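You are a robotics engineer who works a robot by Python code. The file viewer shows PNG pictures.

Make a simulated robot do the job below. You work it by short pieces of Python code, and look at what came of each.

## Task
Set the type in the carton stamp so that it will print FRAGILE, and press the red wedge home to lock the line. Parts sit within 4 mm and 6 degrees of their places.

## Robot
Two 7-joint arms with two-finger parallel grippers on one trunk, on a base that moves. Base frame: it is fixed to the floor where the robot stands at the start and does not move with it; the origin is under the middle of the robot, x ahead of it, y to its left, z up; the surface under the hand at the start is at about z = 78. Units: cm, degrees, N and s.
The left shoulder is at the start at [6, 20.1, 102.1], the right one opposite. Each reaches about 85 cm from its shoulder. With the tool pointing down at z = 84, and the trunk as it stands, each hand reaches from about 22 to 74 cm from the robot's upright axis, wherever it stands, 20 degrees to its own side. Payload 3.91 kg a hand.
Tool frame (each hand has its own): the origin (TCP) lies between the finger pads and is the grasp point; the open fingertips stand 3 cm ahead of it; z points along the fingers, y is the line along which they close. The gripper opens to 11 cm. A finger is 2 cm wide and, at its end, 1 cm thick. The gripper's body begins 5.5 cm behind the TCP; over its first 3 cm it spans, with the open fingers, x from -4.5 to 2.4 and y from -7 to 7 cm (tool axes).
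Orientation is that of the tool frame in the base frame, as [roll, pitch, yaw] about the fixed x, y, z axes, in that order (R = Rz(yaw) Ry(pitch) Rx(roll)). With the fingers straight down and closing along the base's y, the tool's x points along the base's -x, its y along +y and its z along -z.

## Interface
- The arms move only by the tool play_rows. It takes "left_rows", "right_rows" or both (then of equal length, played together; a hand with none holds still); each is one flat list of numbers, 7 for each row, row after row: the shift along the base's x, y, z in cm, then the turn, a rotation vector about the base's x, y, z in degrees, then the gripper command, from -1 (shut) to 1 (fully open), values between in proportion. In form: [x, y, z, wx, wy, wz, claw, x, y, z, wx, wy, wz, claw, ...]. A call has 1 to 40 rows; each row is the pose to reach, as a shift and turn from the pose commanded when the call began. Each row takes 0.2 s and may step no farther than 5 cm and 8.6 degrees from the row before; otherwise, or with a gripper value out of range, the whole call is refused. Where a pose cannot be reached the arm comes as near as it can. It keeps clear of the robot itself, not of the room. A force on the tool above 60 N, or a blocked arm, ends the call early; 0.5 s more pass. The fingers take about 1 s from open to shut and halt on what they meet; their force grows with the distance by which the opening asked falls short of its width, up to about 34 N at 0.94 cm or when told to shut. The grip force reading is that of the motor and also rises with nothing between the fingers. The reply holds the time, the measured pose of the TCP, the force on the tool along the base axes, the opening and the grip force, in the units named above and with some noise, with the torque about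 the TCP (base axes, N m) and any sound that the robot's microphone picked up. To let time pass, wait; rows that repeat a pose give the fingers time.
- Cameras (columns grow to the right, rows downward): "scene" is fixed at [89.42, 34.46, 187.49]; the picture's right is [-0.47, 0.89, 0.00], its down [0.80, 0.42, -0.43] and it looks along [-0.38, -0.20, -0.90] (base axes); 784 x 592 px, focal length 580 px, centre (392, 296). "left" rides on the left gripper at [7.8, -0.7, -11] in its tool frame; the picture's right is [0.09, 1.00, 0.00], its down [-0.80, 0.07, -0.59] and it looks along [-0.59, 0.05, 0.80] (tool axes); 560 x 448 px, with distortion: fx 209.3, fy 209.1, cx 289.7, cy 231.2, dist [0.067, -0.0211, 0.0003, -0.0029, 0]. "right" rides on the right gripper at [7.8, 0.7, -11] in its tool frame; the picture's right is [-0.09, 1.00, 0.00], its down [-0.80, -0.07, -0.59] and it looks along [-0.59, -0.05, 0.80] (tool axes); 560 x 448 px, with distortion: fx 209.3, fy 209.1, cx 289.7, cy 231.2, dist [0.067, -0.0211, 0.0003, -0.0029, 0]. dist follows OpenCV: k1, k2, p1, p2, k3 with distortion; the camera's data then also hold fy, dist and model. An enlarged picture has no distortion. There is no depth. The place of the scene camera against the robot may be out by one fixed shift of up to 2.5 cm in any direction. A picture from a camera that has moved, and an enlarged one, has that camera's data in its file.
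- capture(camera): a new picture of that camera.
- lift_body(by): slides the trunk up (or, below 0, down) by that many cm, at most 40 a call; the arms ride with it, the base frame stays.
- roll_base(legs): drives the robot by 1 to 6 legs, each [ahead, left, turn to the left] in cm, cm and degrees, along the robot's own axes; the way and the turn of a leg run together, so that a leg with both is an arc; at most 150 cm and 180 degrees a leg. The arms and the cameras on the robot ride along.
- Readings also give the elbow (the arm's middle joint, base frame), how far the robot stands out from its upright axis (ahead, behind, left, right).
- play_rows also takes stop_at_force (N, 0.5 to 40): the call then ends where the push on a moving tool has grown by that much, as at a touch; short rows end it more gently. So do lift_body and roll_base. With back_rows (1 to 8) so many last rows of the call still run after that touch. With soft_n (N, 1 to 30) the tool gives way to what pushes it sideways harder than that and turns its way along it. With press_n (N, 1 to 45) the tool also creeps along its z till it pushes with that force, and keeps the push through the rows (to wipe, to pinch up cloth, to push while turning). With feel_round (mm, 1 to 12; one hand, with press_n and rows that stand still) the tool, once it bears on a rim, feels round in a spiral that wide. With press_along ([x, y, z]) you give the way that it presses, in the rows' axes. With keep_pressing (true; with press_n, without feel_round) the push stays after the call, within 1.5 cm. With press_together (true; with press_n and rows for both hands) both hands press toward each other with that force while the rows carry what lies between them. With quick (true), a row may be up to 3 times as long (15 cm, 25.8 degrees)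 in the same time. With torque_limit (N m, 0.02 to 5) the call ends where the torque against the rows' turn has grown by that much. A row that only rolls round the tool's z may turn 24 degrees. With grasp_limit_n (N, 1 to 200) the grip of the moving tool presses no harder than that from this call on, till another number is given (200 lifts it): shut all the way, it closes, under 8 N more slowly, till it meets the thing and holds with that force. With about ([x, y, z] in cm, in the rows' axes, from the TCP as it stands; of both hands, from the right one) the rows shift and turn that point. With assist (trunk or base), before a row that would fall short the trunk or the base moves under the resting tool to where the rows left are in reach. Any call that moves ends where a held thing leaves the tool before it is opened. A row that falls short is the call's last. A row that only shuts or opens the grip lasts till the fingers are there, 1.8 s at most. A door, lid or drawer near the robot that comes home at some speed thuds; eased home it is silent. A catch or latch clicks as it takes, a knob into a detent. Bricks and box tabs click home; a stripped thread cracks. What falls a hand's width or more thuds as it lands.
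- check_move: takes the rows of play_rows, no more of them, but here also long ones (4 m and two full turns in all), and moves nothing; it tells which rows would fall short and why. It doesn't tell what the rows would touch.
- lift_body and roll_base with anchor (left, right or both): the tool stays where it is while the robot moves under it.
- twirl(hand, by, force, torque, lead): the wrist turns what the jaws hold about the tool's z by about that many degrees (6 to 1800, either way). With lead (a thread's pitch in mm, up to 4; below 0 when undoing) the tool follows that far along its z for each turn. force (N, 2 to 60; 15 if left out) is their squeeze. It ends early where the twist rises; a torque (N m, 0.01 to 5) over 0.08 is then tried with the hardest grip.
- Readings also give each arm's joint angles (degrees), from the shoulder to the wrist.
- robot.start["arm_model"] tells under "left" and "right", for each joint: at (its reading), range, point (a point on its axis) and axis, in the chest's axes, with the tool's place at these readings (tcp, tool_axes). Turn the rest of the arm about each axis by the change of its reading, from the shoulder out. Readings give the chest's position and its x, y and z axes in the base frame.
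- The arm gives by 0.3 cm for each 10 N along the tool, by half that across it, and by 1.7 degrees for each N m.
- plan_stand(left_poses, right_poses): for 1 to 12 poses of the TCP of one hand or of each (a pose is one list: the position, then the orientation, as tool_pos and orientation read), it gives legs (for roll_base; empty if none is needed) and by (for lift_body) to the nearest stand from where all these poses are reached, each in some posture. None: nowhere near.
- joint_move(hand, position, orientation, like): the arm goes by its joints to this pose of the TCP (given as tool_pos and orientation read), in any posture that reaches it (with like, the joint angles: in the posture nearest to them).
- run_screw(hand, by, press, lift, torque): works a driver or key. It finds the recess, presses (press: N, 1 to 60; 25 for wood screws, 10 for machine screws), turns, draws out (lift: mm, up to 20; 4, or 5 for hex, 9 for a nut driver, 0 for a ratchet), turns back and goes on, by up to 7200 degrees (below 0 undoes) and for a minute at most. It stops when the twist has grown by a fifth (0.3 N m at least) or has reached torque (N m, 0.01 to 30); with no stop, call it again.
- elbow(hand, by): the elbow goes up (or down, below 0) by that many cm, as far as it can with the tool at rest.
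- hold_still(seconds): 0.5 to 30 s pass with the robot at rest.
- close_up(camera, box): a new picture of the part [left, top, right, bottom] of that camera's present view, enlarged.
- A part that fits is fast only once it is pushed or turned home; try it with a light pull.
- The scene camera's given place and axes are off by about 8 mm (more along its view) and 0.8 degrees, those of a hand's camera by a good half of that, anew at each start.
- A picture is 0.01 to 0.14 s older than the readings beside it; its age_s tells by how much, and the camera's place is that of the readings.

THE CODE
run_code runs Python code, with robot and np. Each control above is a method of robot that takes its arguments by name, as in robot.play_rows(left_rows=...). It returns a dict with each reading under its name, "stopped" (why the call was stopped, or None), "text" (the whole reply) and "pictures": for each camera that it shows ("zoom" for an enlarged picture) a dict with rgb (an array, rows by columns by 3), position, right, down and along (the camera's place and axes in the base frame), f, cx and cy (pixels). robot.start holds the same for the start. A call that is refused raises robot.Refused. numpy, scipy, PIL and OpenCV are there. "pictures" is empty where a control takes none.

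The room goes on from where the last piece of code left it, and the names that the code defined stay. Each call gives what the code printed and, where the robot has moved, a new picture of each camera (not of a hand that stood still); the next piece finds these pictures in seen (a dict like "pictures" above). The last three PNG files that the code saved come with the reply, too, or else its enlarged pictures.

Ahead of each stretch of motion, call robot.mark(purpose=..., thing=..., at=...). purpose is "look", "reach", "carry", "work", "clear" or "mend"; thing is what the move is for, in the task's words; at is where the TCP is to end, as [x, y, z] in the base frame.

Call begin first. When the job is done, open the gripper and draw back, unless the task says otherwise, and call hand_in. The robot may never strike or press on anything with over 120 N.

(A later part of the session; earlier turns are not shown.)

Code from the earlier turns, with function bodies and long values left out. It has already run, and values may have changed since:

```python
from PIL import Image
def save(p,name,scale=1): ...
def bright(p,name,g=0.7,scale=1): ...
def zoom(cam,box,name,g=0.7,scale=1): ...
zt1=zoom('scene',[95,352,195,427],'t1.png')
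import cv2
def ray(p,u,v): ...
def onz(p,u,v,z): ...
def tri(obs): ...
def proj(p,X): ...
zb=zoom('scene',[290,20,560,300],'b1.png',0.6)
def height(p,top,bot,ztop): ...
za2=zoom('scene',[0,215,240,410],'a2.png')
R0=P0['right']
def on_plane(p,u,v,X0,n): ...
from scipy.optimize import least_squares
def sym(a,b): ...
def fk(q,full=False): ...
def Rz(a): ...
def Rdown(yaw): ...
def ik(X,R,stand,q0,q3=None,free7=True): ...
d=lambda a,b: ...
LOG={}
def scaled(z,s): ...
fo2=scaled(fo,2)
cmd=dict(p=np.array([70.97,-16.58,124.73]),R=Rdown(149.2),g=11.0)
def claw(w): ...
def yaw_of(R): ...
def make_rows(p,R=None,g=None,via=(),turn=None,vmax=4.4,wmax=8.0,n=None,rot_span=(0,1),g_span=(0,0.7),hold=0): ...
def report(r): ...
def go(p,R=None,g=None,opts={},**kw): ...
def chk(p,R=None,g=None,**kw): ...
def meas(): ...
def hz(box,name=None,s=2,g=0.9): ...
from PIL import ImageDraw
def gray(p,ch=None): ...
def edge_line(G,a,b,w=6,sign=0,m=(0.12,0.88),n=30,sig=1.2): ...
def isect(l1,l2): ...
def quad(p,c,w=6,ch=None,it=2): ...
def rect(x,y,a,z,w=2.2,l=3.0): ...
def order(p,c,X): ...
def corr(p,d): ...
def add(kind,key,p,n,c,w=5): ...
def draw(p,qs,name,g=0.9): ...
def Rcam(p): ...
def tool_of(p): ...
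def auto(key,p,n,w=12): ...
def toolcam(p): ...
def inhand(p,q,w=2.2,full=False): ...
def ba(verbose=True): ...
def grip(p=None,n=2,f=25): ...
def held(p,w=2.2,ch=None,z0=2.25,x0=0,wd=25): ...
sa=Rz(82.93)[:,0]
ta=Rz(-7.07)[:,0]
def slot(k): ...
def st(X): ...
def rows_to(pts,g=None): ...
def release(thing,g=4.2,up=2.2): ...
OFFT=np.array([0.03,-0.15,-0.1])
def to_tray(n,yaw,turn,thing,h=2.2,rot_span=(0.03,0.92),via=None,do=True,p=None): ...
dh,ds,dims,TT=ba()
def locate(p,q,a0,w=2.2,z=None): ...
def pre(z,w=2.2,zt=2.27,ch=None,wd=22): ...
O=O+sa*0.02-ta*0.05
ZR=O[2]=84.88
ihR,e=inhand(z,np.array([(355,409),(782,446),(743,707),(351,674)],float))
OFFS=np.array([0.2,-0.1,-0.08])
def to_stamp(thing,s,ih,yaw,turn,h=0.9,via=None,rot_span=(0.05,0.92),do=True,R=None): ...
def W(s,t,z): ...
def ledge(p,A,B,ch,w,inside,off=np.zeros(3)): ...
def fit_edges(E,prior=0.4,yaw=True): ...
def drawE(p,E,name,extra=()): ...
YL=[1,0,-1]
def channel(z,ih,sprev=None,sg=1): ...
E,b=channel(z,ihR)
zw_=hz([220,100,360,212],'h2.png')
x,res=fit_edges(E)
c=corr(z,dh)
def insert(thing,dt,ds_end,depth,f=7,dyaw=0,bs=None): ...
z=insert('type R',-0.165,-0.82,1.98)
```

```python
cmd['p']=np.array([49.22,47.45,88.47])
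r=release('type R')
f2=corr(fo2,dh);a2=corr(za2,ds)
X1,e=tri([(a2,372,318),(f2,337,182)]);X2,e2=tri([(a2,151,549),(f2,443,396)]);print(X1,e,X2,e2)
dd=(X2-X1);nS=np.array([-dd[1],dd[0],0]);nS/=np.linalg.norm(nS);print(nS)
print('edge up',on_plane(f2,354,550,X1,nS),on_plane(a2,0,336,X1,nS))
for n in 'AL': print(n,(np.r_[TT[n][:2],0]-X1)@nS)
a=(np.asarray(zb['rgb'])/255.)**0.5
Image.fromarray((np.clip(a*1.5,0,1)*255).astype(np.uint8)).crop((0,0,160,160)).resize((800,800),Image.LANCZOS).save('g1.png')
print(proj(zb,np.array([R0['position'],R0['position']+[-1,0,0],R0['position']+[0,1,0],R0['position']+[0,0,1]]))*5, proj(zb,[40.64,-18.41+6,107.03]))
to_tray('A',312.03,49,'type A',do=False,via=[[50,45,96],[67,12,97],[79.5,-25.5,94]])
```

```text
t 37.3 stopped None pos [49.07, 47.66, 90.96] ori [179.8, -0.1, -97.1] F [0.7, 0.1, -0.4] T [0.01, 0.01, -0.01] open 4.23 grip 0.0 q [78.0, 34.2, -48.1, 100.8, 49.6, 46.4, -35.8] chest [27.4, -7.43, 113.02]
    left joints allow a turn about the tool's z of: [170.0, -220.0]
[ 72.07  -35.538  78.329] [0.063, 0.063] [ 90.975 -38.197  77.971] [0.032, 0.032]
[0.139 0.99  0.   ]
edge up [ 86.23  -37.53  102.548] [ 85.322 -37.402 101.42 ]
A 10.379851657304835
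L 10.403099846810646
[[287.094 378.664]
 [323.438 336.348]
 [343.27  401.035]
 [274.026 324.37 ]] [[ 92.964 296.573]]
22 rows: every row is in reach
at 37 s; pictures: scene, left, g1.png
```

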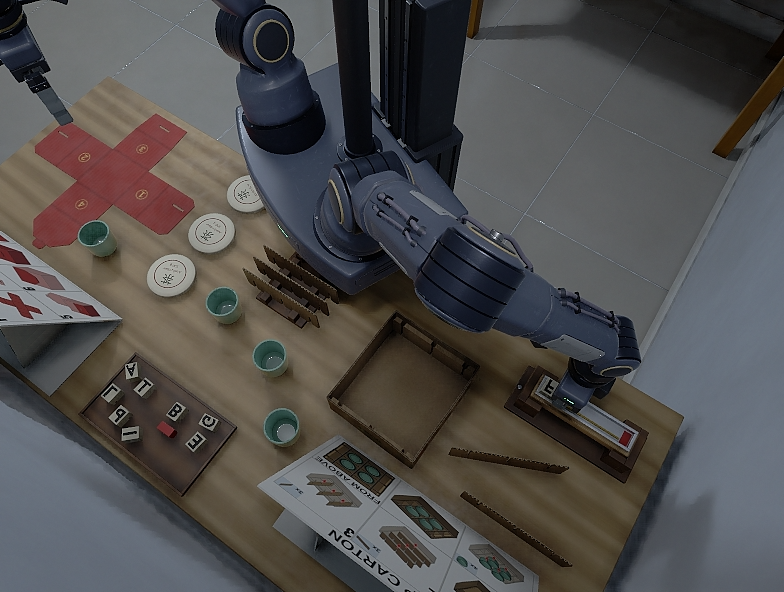

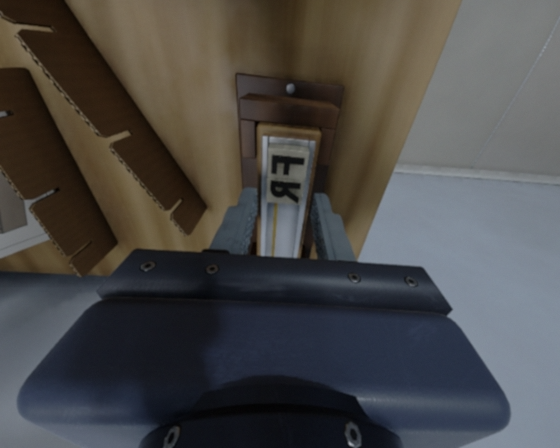

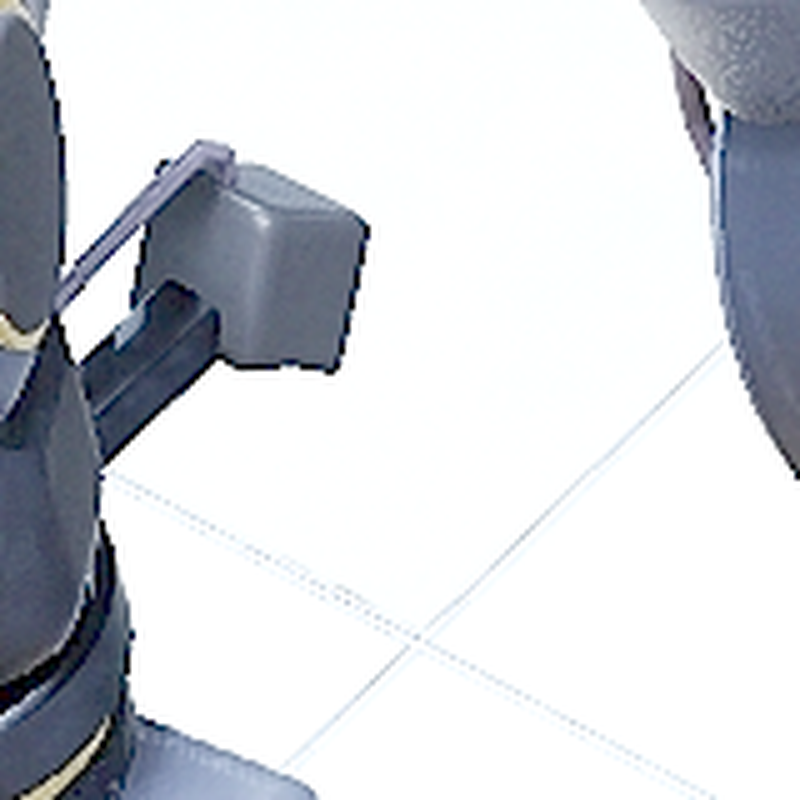

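```python
def spare(p,c,a0):
    q=quad(p,c,4);cs=corr(p,ds);X=np.array([onz(cs,*x,dims[0]) for x in q]);q=order(cs,q,rect(*X.mean(0)[:2],a0,dims[0]))
    s=least_squares(lambda x:(proj(cs,rect(*x,dims[0]))-q).ravel(),[*X.mean(0)[:2],a0]);return s.x
SP=dict(T=spare(zt1,[(398,203),(457,253),(364,348),(304,298)],168),P=spare(zt1,[(203,418),(265,470),(169,568),(106,517)],165),B=spare(zt1,[(641,391),(707,438),(625,541),(557,495)],-5))
print(SP)
def pdist(A,B):
    def ps(p,a,b): t=np.clip((p-a)@(b-a)/((b-a)@(b-a)),0,1);return np.linalg.norm(p-a-t*(b-a))
    A=A[:,:2];B=B[:,:2]
    d=min(min(ps(p,Q[i],Q[(i+1)%4]) for p in P for i in range(4)) for P,Q in ((A,B),(B,A)))
    return -d if cv2.intersectConvexConvex(A.astype(np.float32),B.astype(np.float32))[0]>0 else d
def clear(n,g,shift=0,others=None):
    x,y,a=TT[n];out={}
    for m,v in {**SP,**TT}.items():
        if m==n or m not in others: continue
        d=min(pdist(rect(*(np.array([x,y])+(Rz(a)@[sg*(g/2+.5),-shift,0])[:2]),a,0,2,1),rect(*v,0,1.55 if m=='W' else 2.2)) for sg in (1,-1))
        if d<1.5: out[m]=round(float(d),2)
    return out
for g,sh in [(4.2,0),(3.7,0),(3.7,0.3),(3.6,0.4)]: print(g,sh,clear('A',g,sh,'TLP'))
for n,o in dict(G='BEW',I='PW',L='PT',E='BW',W='B').items(): print(n,clear(n,4.2,0,o))
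zn=zoom('scene',[95,352,235,488],'h1.png');cs=corr(zn,ds)
draw(zn,[proj(cs,rect(*v,dims[0],1.55 if n=='W' else 2.2)) for n,v in {**SP,**TT}.items() if n not in 'FR'],'h1.png')
```

```text
{'T': array([ 81.603, -22.146, 169.818]), 'P': array([ 87.965, -22.947, 169.823]), 'B': array([ 82.642, -13.999,  -5.099])}
4.2 0 {'T': 0.08, 'L': 1.22}
3.7 0 {'T': 0.28, 'L': 1.29}
3.7 0.3 {'T': 0.46, 'L': 1.02}
3.6 0.4 {'T': 0.56, 'L': 0.96}
G {}
I {'P': 0.96}
L {}
E {}
W {'B': 1.06}
at 37 s; pictures: h1.png
```

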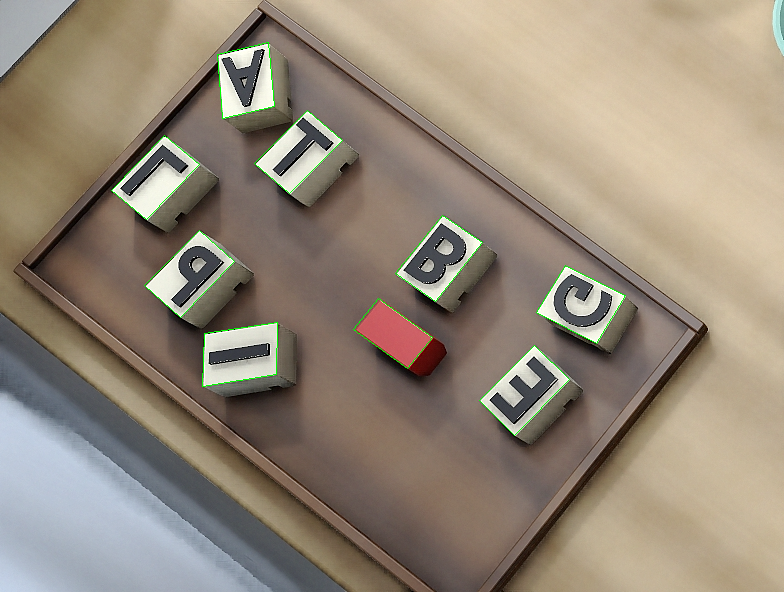

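```python
def to_tray(n,R,turn,thing,g=None,h=1.9,rot_span=(0.03,0.92),via=None,do=True,shift=0,zt=2.3):
    R=Rdown(R) if np.isscalar(R) else R
    x,y,a=TT[n];tg=np.array([x,y,80.33+h])-R@[-shift,0,zt]+OFFT;p0=cmd['p']
    kw=dict(via=(via or [[p0[0]+1,p0[1]-2,96],[68,13,97]])+[tg+[-1,1.5,9],tg+[0,0,3]],turn=turn,rot_span=rot_span,wmax=8.4,g_span=(0.1,0.11))
    c=chk(tg,R,g,**kw)
    if 'every row is in reach' in c['text'] and do:
        robot.mark(purpose='reach',thing=thing,at=[float(v) for v in tg])
        go(tg,R,g,**kw)
        z=LOG[n+'_hov']=hz([215,125,355,237],'h1.png',g=0.8);print(tool_of(z)[0],cmd['p']);return z
OFFT=np.array([0,-0.1,-0.05])
z=to_tray('A',312.03,49,'type A',g=3.7,rot_span=(0.03,0.75),shift=0.15)
zz=zoom('scene',[520,365,650,463],'h3.png')
```

```text
23 rows: every row is in reach
t 43.1 stopped None pos [80.11, -26.03, 84.58] ori [179.9, -0.1, -48.0] F [-1.1, 1.2, -1.0] T [0.01, 0.0, -0.04] open 3.71 grip 0.1 q [-40.1, 83.9, -61.5, 79.4, 57.3, 53.3, 138.8] chest [27.4, -7.59, 113.18]
    left joints allow a turn about the tool's z of: [360.0, -40.0]
[ 80.324 -25.941  84.743] [ 80.148 -26.39   84.48 ]
at 43 s; pictures: scene, left, h1.png, h3.png
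```

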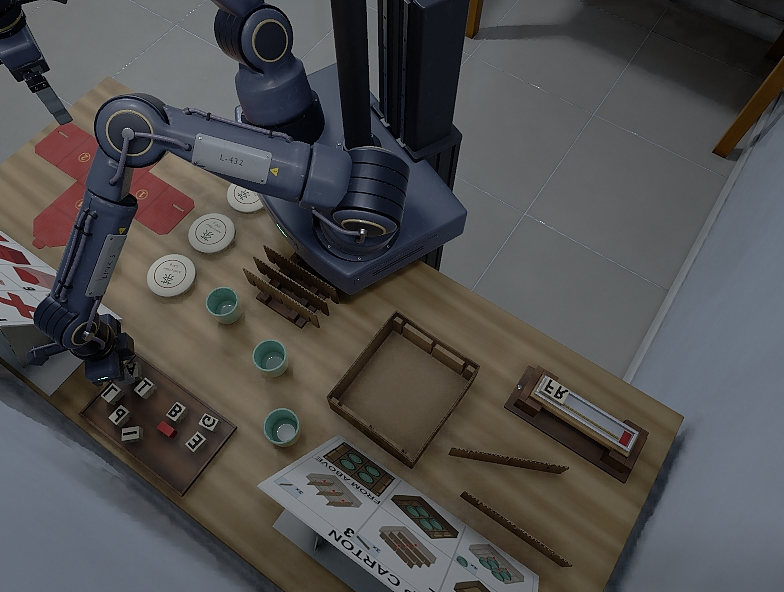

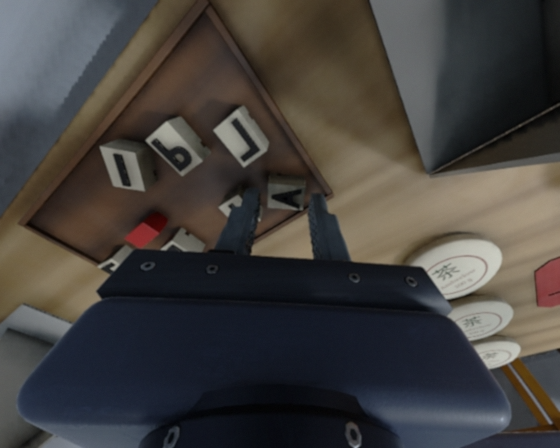

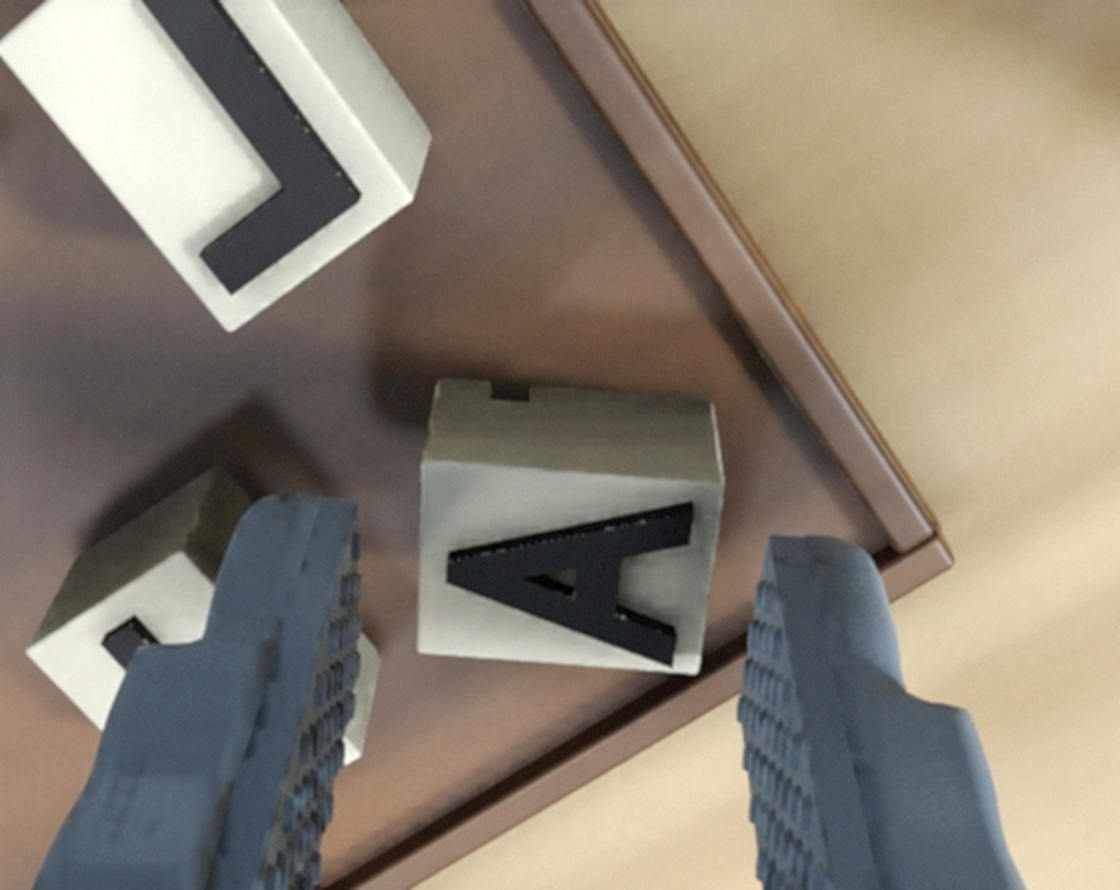

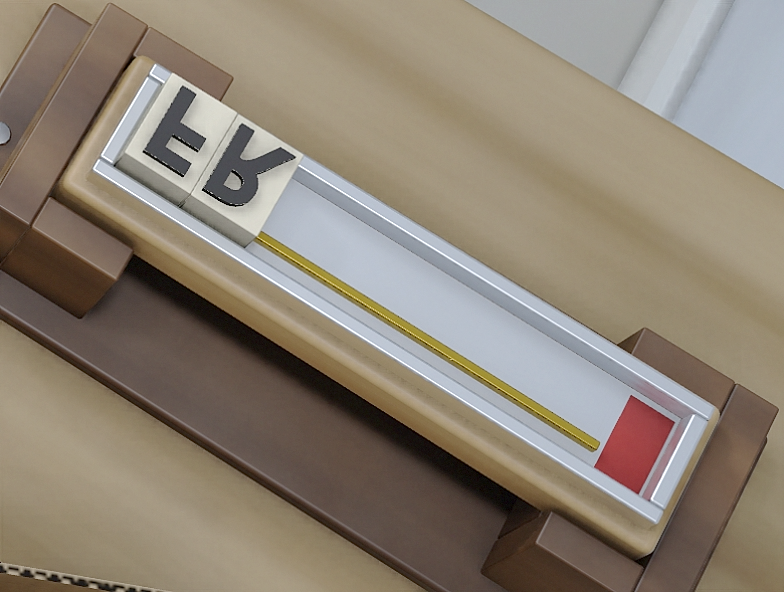

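```python
def take(thing,z,c,w=2.2,shift=0,zt=2.3,ch=None,f=25):
    q=quad(z,c,5,ch);x,e=inhand(z,q,w);print('in hand',x,e)
    assert e<3 and abs(x[0])<0.8 and abs(x[1])<0.8
    d=cmd['R']@(x[:3]-[-shift,0,zt]);tg=cmd['p']+d;dy=-x[3]*0.7
    robot.mark(purpose='reach',thing=thing,at=[float(v) for v in tg])
    rows=[]
    for a in (0.12,0.45,0.8,1.0): rows+=[d[0],d[1],d[2]*a,0,0,dy,claw(cmd['g'])]
    rows+=[*d,0,0,dy,-1]
    r=robot.play_rows(left_rows=[float(v) for v in rows],grasp_limit_n=f);cmd.update(p=tg,g=0,R=Rz(dy)@cmd['R']);report(r)
    z=LOG[thing+'_held']=hz([220,140,350,244],'h1.png',g=0.8);print(tool_of(z)[0],cmd['p']);return z
z=take('type A',z,[(422,461),(724,483),(699,675),(417,652)],shift=0.15)
```

```text
in hand [-0.277  0.103  4.395  0.005] 0.79
t 45.3 stopped None pos [79.94, -26.27, 82.57] ori [-180.0, 0.1, -48.0] F [-0.3, -0.5, 1.5] T [0.02, 0.02, -0.05] open 2.91 grip 20.2 q [-38.8, 86.2, -60.1, 77.9, 58.0, 51.8, 139.1] chest [27.4, -7.58, 113.19]
    left joints allow a turn about the tool's z of: [360.0, -40.0]
[ 80.106 -26.432  82.542] [ 79.986 -26.365  82.385]
at 45 s; pictures: scene, left, h1.png
```

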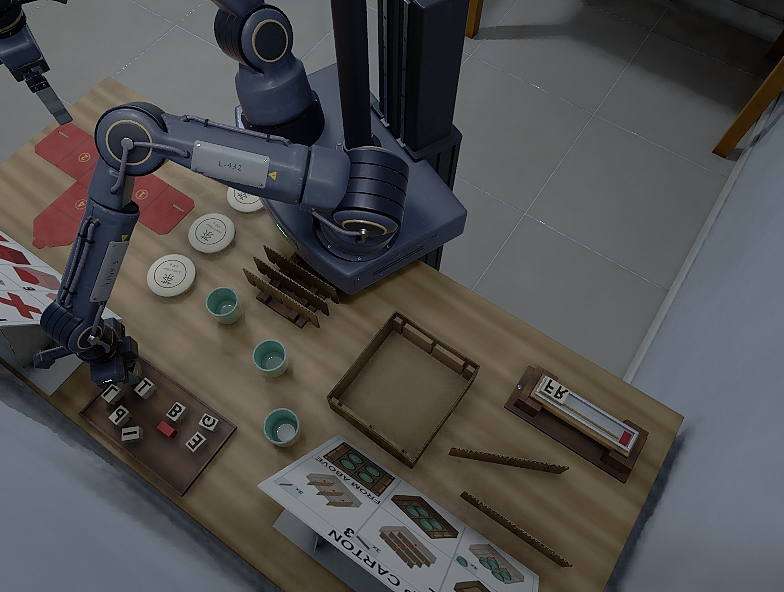

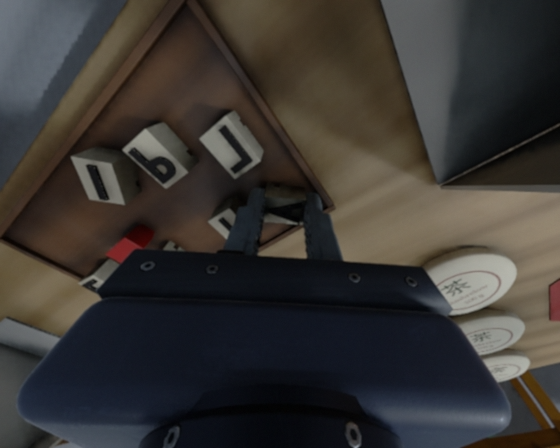

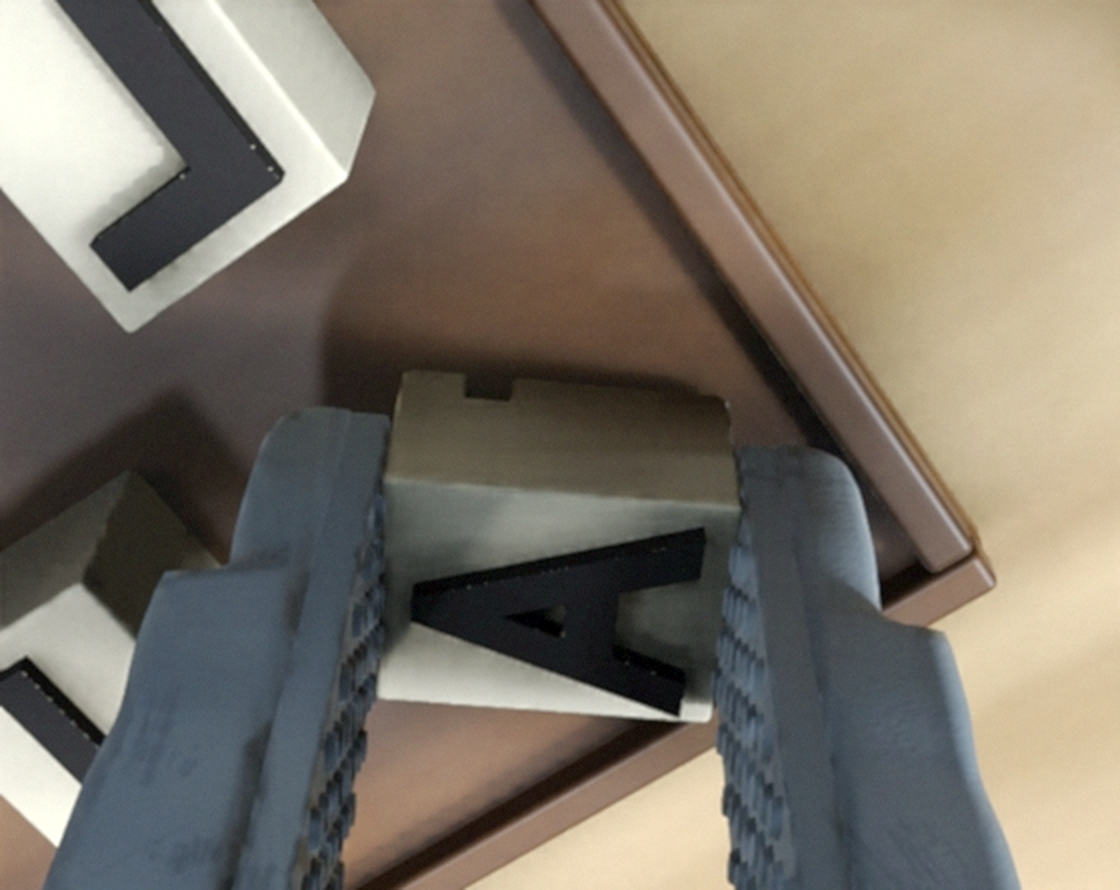

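```python
ihA,e=inhand(z,np.array([(383,477),(742,507),(710,722),(379,697)],float));print(ihA,e)
OFFS=np.array([0.05,-0.2,-0.12])
z=to_stamp('type A',slot(2)+0.85,ihA,-97.0,-49,via=[[79.8,-26,92],[68,11,97]],rot_span=(0.2,0.92))
def look_channel(z,ih,sg=1):
    E,b=channel(z,ih,sg=sg);x,res=fit_edges(E);drawE(z,E,'h1.png');print('channel',x,res,'held bottom',b,'dt',x[1]-b[1],'height',b[2]-x[2]);return x,b
x,b=look_channel(z,ihA)
```

```text
[-0.359  0.02   2.362  0.214] 0.72
24 rows: every row is in reach
t 51.4 stopped None pos [49.66, 50.34, 90.62] ori [179.8, -0.1, -97.0] F [0.3, 0.2, 0.0] T [0.03, 0.01, 0.01] open 2.91 grip 20.1 q [80.0, 37.2, -47.5, 94.6, 49.2, 49.3, -33.2] chest [27.34, -7.4, 113.08]
    left joints allow a turn about the tool's z of: [180.0, -220.0]
[49.697 50.321 90.538] [49.584 50.194 90.192]
channel [-0.     0.046  0.001 -0.355] [-0.3  0.7 -0.  -0.   1.   1.1 -1.5 -1.6] held bottom [6.428 0.145 1.125] dt -0.09901148224380063 height 1.123555015114657
at 51 s; pictures: scene, left, h1.png
```

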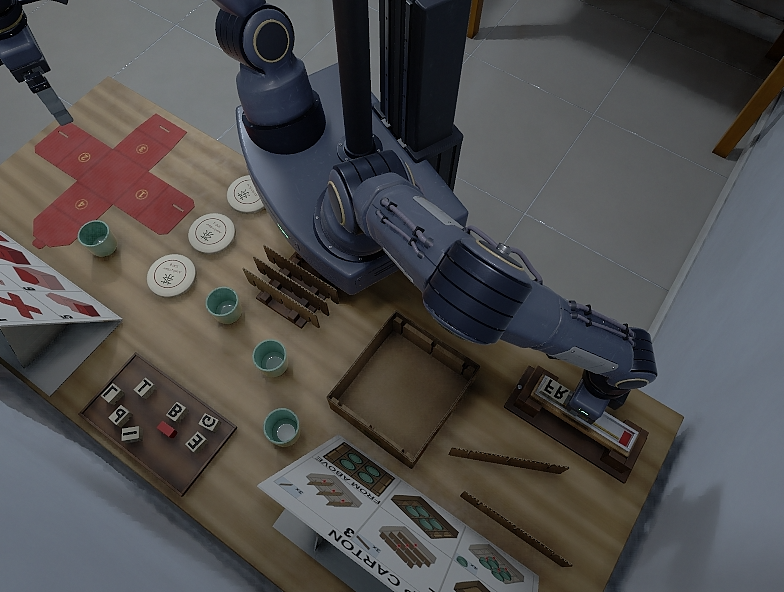

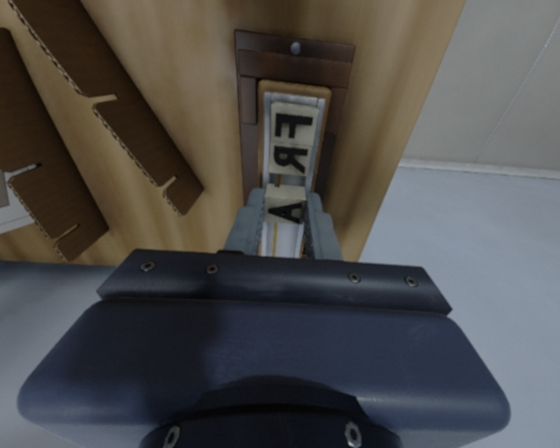

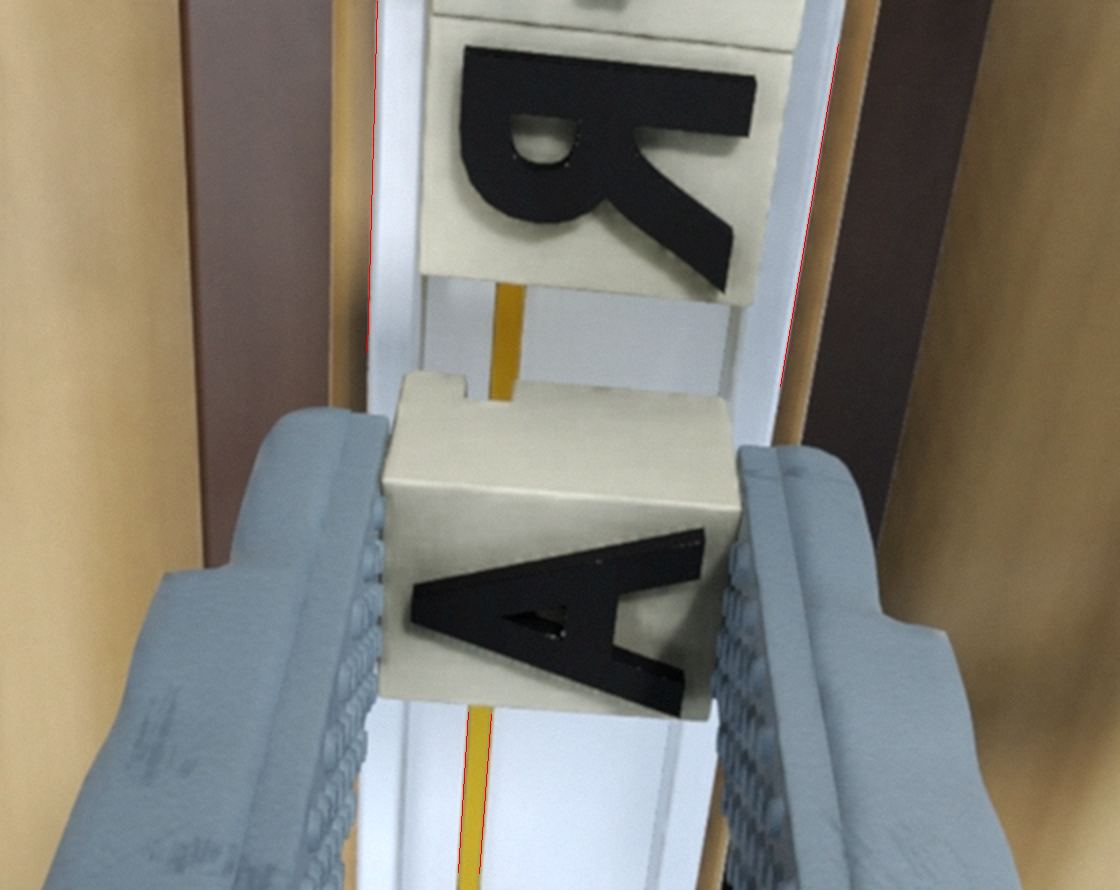

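```python
def prev_gap(z,pts,x,b,w=2.2):
    c=corr(z,dh);e=[st(onz(c,*p,ZR+1.2+x[2])) for p in pts];g=b[0]-w/2-np.mean([v[0] for v in e]);print('prev far edge',e,'gap',g);return g
g=prev_gap(z,[(421,274),(751,306)],x,b)
# drift check on the R's descent, from the fixed cradle
for p,uv in [(zw_,(204,381)),(LOG['type R_in'],(155,224)),(LOG['F_pi'],(136,402)),(LOG['F_in'],(105,428))]:
    X=onz(corr(p,dh),*uv,83.9);print(st(X),st(tool_of(p)[0])-st(X))
z=insert('type A',-0.07,-(g-0.27),b[2]-x[2]+0.95,dyaw=-0.2)
```

```text
prev far edge [array([4.382, 1.527, 1.201]), array([ 4.417, -1.44 ,  1.201])] gap 0.9284999999999997
[ 1.56   3.841 -0.98 ] [ 2.672 -3.44   6.615]
[ 1.429  3.63  -0.98 ] [ 1.894 -3.722  4.62 ]
[ 1.461  3.654 -0.98 ] [-0.2   -3.607  5.952]
[ 1.367  3.656 -0.98 ] [-0.227 -3.634  4.542]
t 53.2 stopped stopped in row 7 (left hand): the force on the tool changed by as much as was asked; the commanded pose now lies on the row's line, as far along as the tool got pos [49.26, 50.13, 89.31] ori [179.8, 0.2, -97.0] F [1.4, -0.7, 1.6] T [-0.01, -0.03, 0.02] open 2.91 grip 20.5 q [81.2, 38.3, -46.0, 95.2, 50.7, 47.5, -34.9] chest [27.35, -7.41, 113.08]
    left joints allow a turn about the tool's z of: [180.0, -220.0]
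    stopped in row 7 (left hand): the force on the tool changed by as much as was asked; the commanded pose now lies on the row's line, as far along as the tool got
[49.304 50.117 89.312] [49.26 50.13 89.31]
at 53 s; pictures: scene, left, h1.png
```

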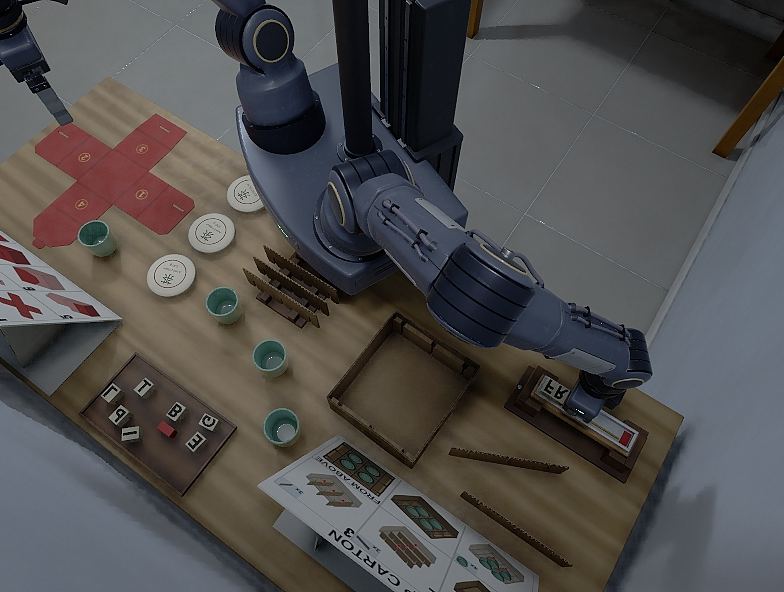

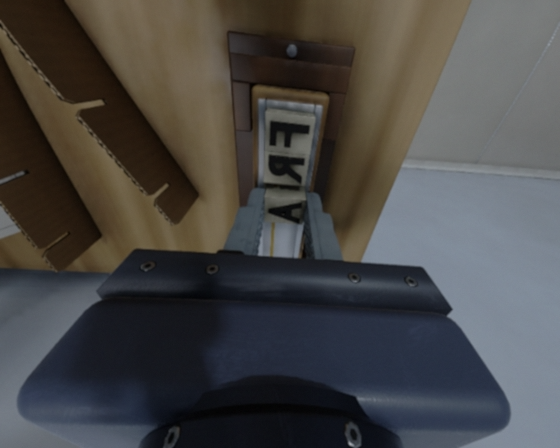

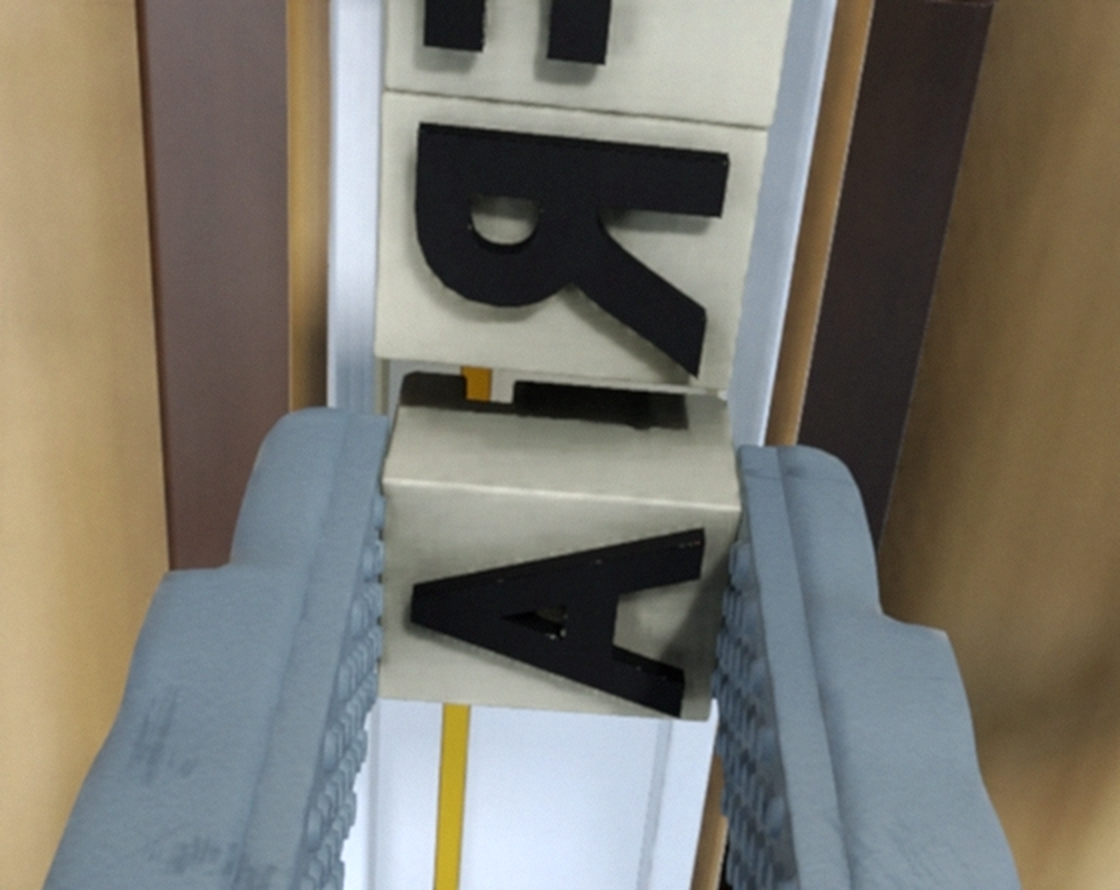

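```python
x,b=look_channel(z,ihA)
g=prev_gap(z,[(375,356),(726,390)],x,b)
```

```text
channel [ 0.    -0.052 -0.019 -0.353] [-0.6  1.4  0.2 -0.2  1.   0.9 -1.2 -1.6] held bottom [ 6.199 -0.21  -0.099] dt 0.15818167757171578 height -0.08029382896277855
prev far edge [array([4.421, 1.459, 1.181]), array([ 4.467, -1.533,  1.181])] gap 0.6550000000000002
at 53 s; pictures: h1.png
```

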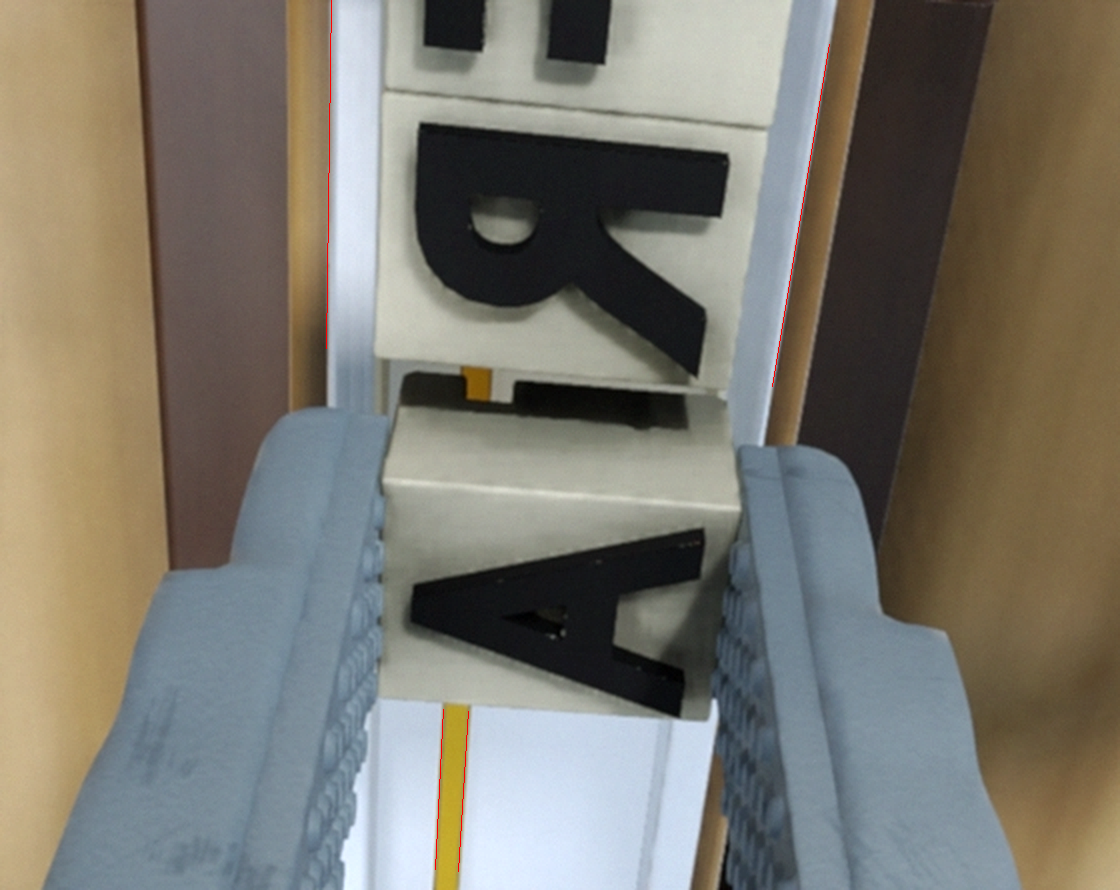

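```python
cmd['p']=np.array([49.584,50.194,90.192])+ta*-0.07+sa*-0.35+[0,0,-1.1]
pts=[ta*0.17+[0,0,0.1],ta*0.18+[0,0,0.05]]+[ta*0.18+sa*-0.38*a+[0,0,-0.9*a] for a in (0.2,0.45,0.7,0.9,1.0)]
tg=cmd['p']+pts[-1]
robot.mark(purpose='carry',thing='type A',at=[float(v) for v in tg])
r=robot.play_rows(left_rows=rows_to(pts),stop_at_force=7);report(r);cmd['p']=tg
z=LOG['A_in2']=hz([220,140,350,244],'h1.png',g=1.0);print(tool_of(z)[0],cmd['p'])
x,b=look_channel(z,ihA)
```

```text
t 54.9 stopped None pos [49.43, 49.57, 88.6] ori [-180.0, -0.3, -96.8] F [0.5, 0.7, 1.6] T [0.0, -0.04, 0.0] open 2.91 grip 20.3 q [81.5, 39.0, -45.0, 95.7, 51.6, 46.7, -35.5] chest [27.34, -7.4, 113.09]
    left joints allow a turn about the tool's z of: [180.0, -220.0]
[49.5   49.627 88.504] [49.603 49.456 88.192]
channel [-0.     0.033  0.074 -0.164] [ 0.1 -0.1 -0.  -0.1  1.2  1.4 -1.  -1.1] held bottom [ 5.709  0.057 -0.909] dt -0.024240724999217776 height -0.9826529400008286
at 55 s; pictures: scene, left, h1.png
```

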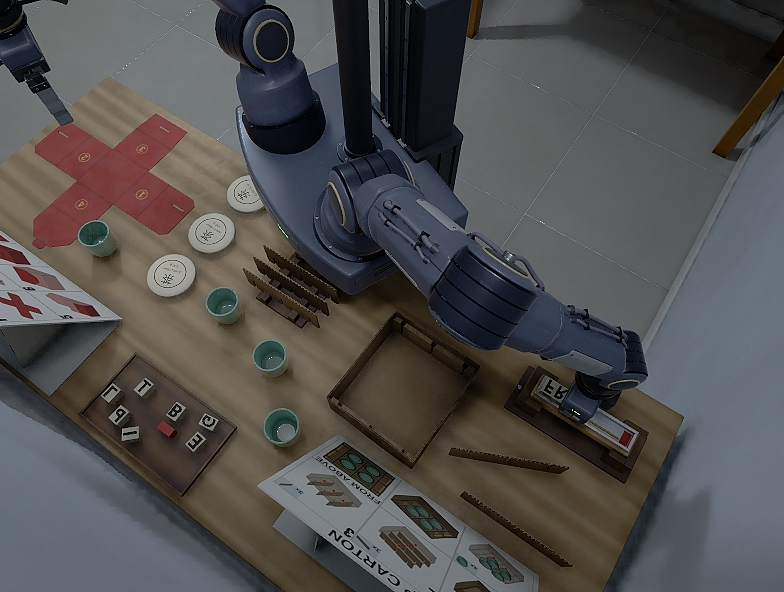

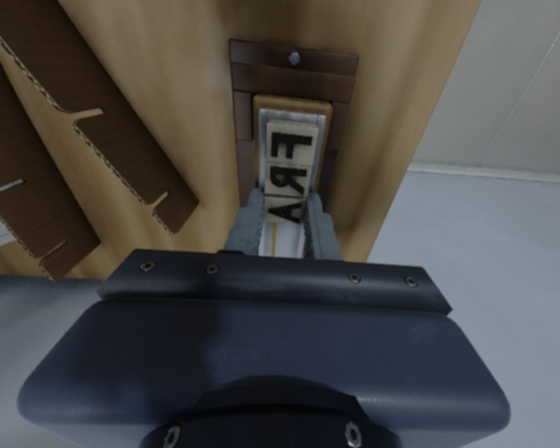

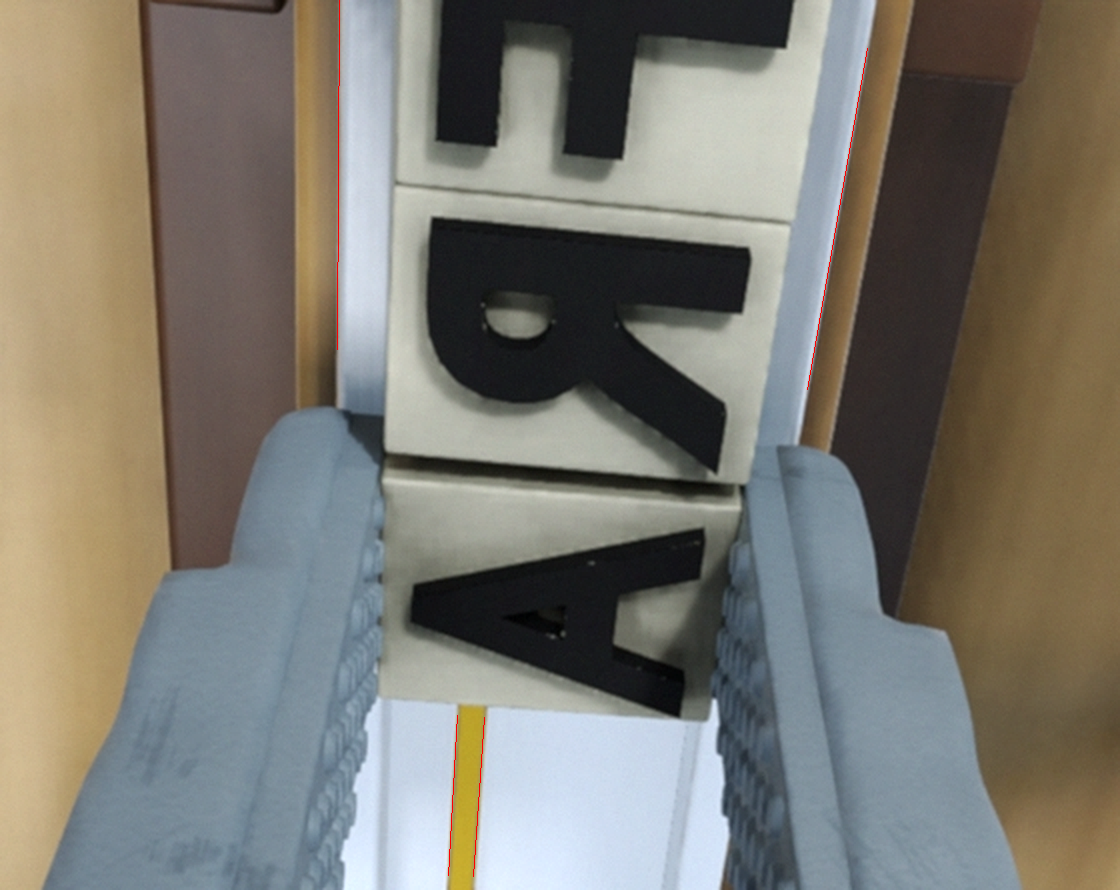

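```python
r=release('type A')
to_tray('G',361.5,98,'type G',do=False,via=[[51,47,96],[67,17,97]],rot_span=(0.03,0.85))
to_tray('G',1.5,-262,'type G',do=False,via=[[51,47,96],[67,17,97]],rot_span=(0.03,0.92))
stand=(27.4,-7.55,-30.8,113.1)
for q3 in (-40,-60,-75,-90):
    q,e=ik([81.5,-7.5,82.6],Rdown(1.5),stand,np.array([-10,70,q3,90,50,50,150.]),q3);pts=fk(q,True)[2];print(q.round(0),round(e,2),Rz(-30.8)@pts[3]+[27.4,-7.55,113.1])
```

```text
t 56.3 stopped None pos [49.44, 49.77, 90.59] ori [179.9, -0.2, -97.2] F [0.3, -0.1, -0.5] T [0.02, -0.03, 0.03] open 4.21 grip 0.1 q [80.3, 36.4, -46.8, 96.0, 49.0, 48.4, -34.2] chest [27.34, -7.4, 113.08]
    left joints allow a turn about the tool's z of: [180.0, -220.0]
20 rows: every row is in reach
36 rows: left hand would fall short: row 24, 25, 26, 27 (row 24: joint 7 at its end (1 is at the shoulder); short by 0.1 cm and 14.0 degrees; another posture of the arm reaches the last pose; with assist the robot looks for a place from which the rows are in reach)
[-14.  62. -40.  98.  32.  28. 176.] 0.0 [ 66.996  -8.918 130.683]
[-25.  74. -60.  98.  64.  41. 155.] 0.0 [ 63.065 -16.68  126.535]
[-31.  88. -75.  98.  81.  57. 149.] 0.0 [ 59.623 -21.631 120.28 ]
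[-33. 104. -90.  98.  95.  74. 148.] 0.0 [ 56.529 -24.065 111.793]
at 56 s; pictures: scene, left
```

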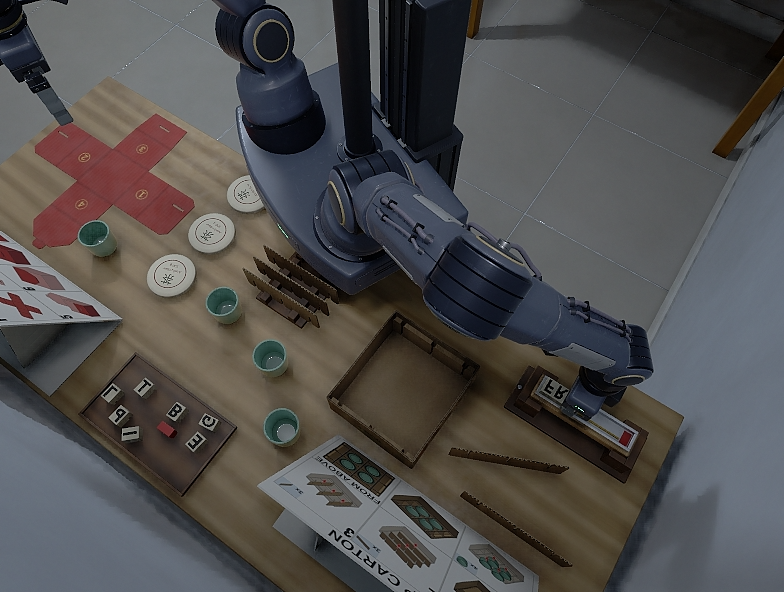

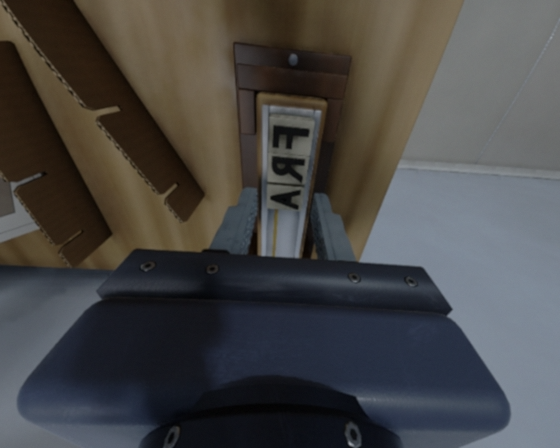

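```python
OFFT=np.array([0,-0.15,-0.2])
z=to_tray('G',361.5,98,'type G',via=[[51,47,96],[67,17,97]],rot_span=(0.03,0.85))
zz=zoom('scene',[520,365,650,463],'h3.png')
```

```text
20 rows: every row is in reach
t 61.3 stopped None pos [81.39, -7.81, 84.34] ori [179.9, -0.1, 1.6] F [-0.7, 0.1, -0.9] T [-0.01, -0.01, 0.01] open 4.21 grip 0.0 q [-30.6, 79.5, -70.3, 100.0, 72.4, 50.9, 151.3] chest [27.45, -7.65, 113.05]
    left joints allow a turn about the tool's z of: [360.0, -20.0]
[81.442 -7.824 84.36 ] [81.538 -7.684 84.33 ]
at 61 s; pictures: scene, left, h1.png, h3.png
```

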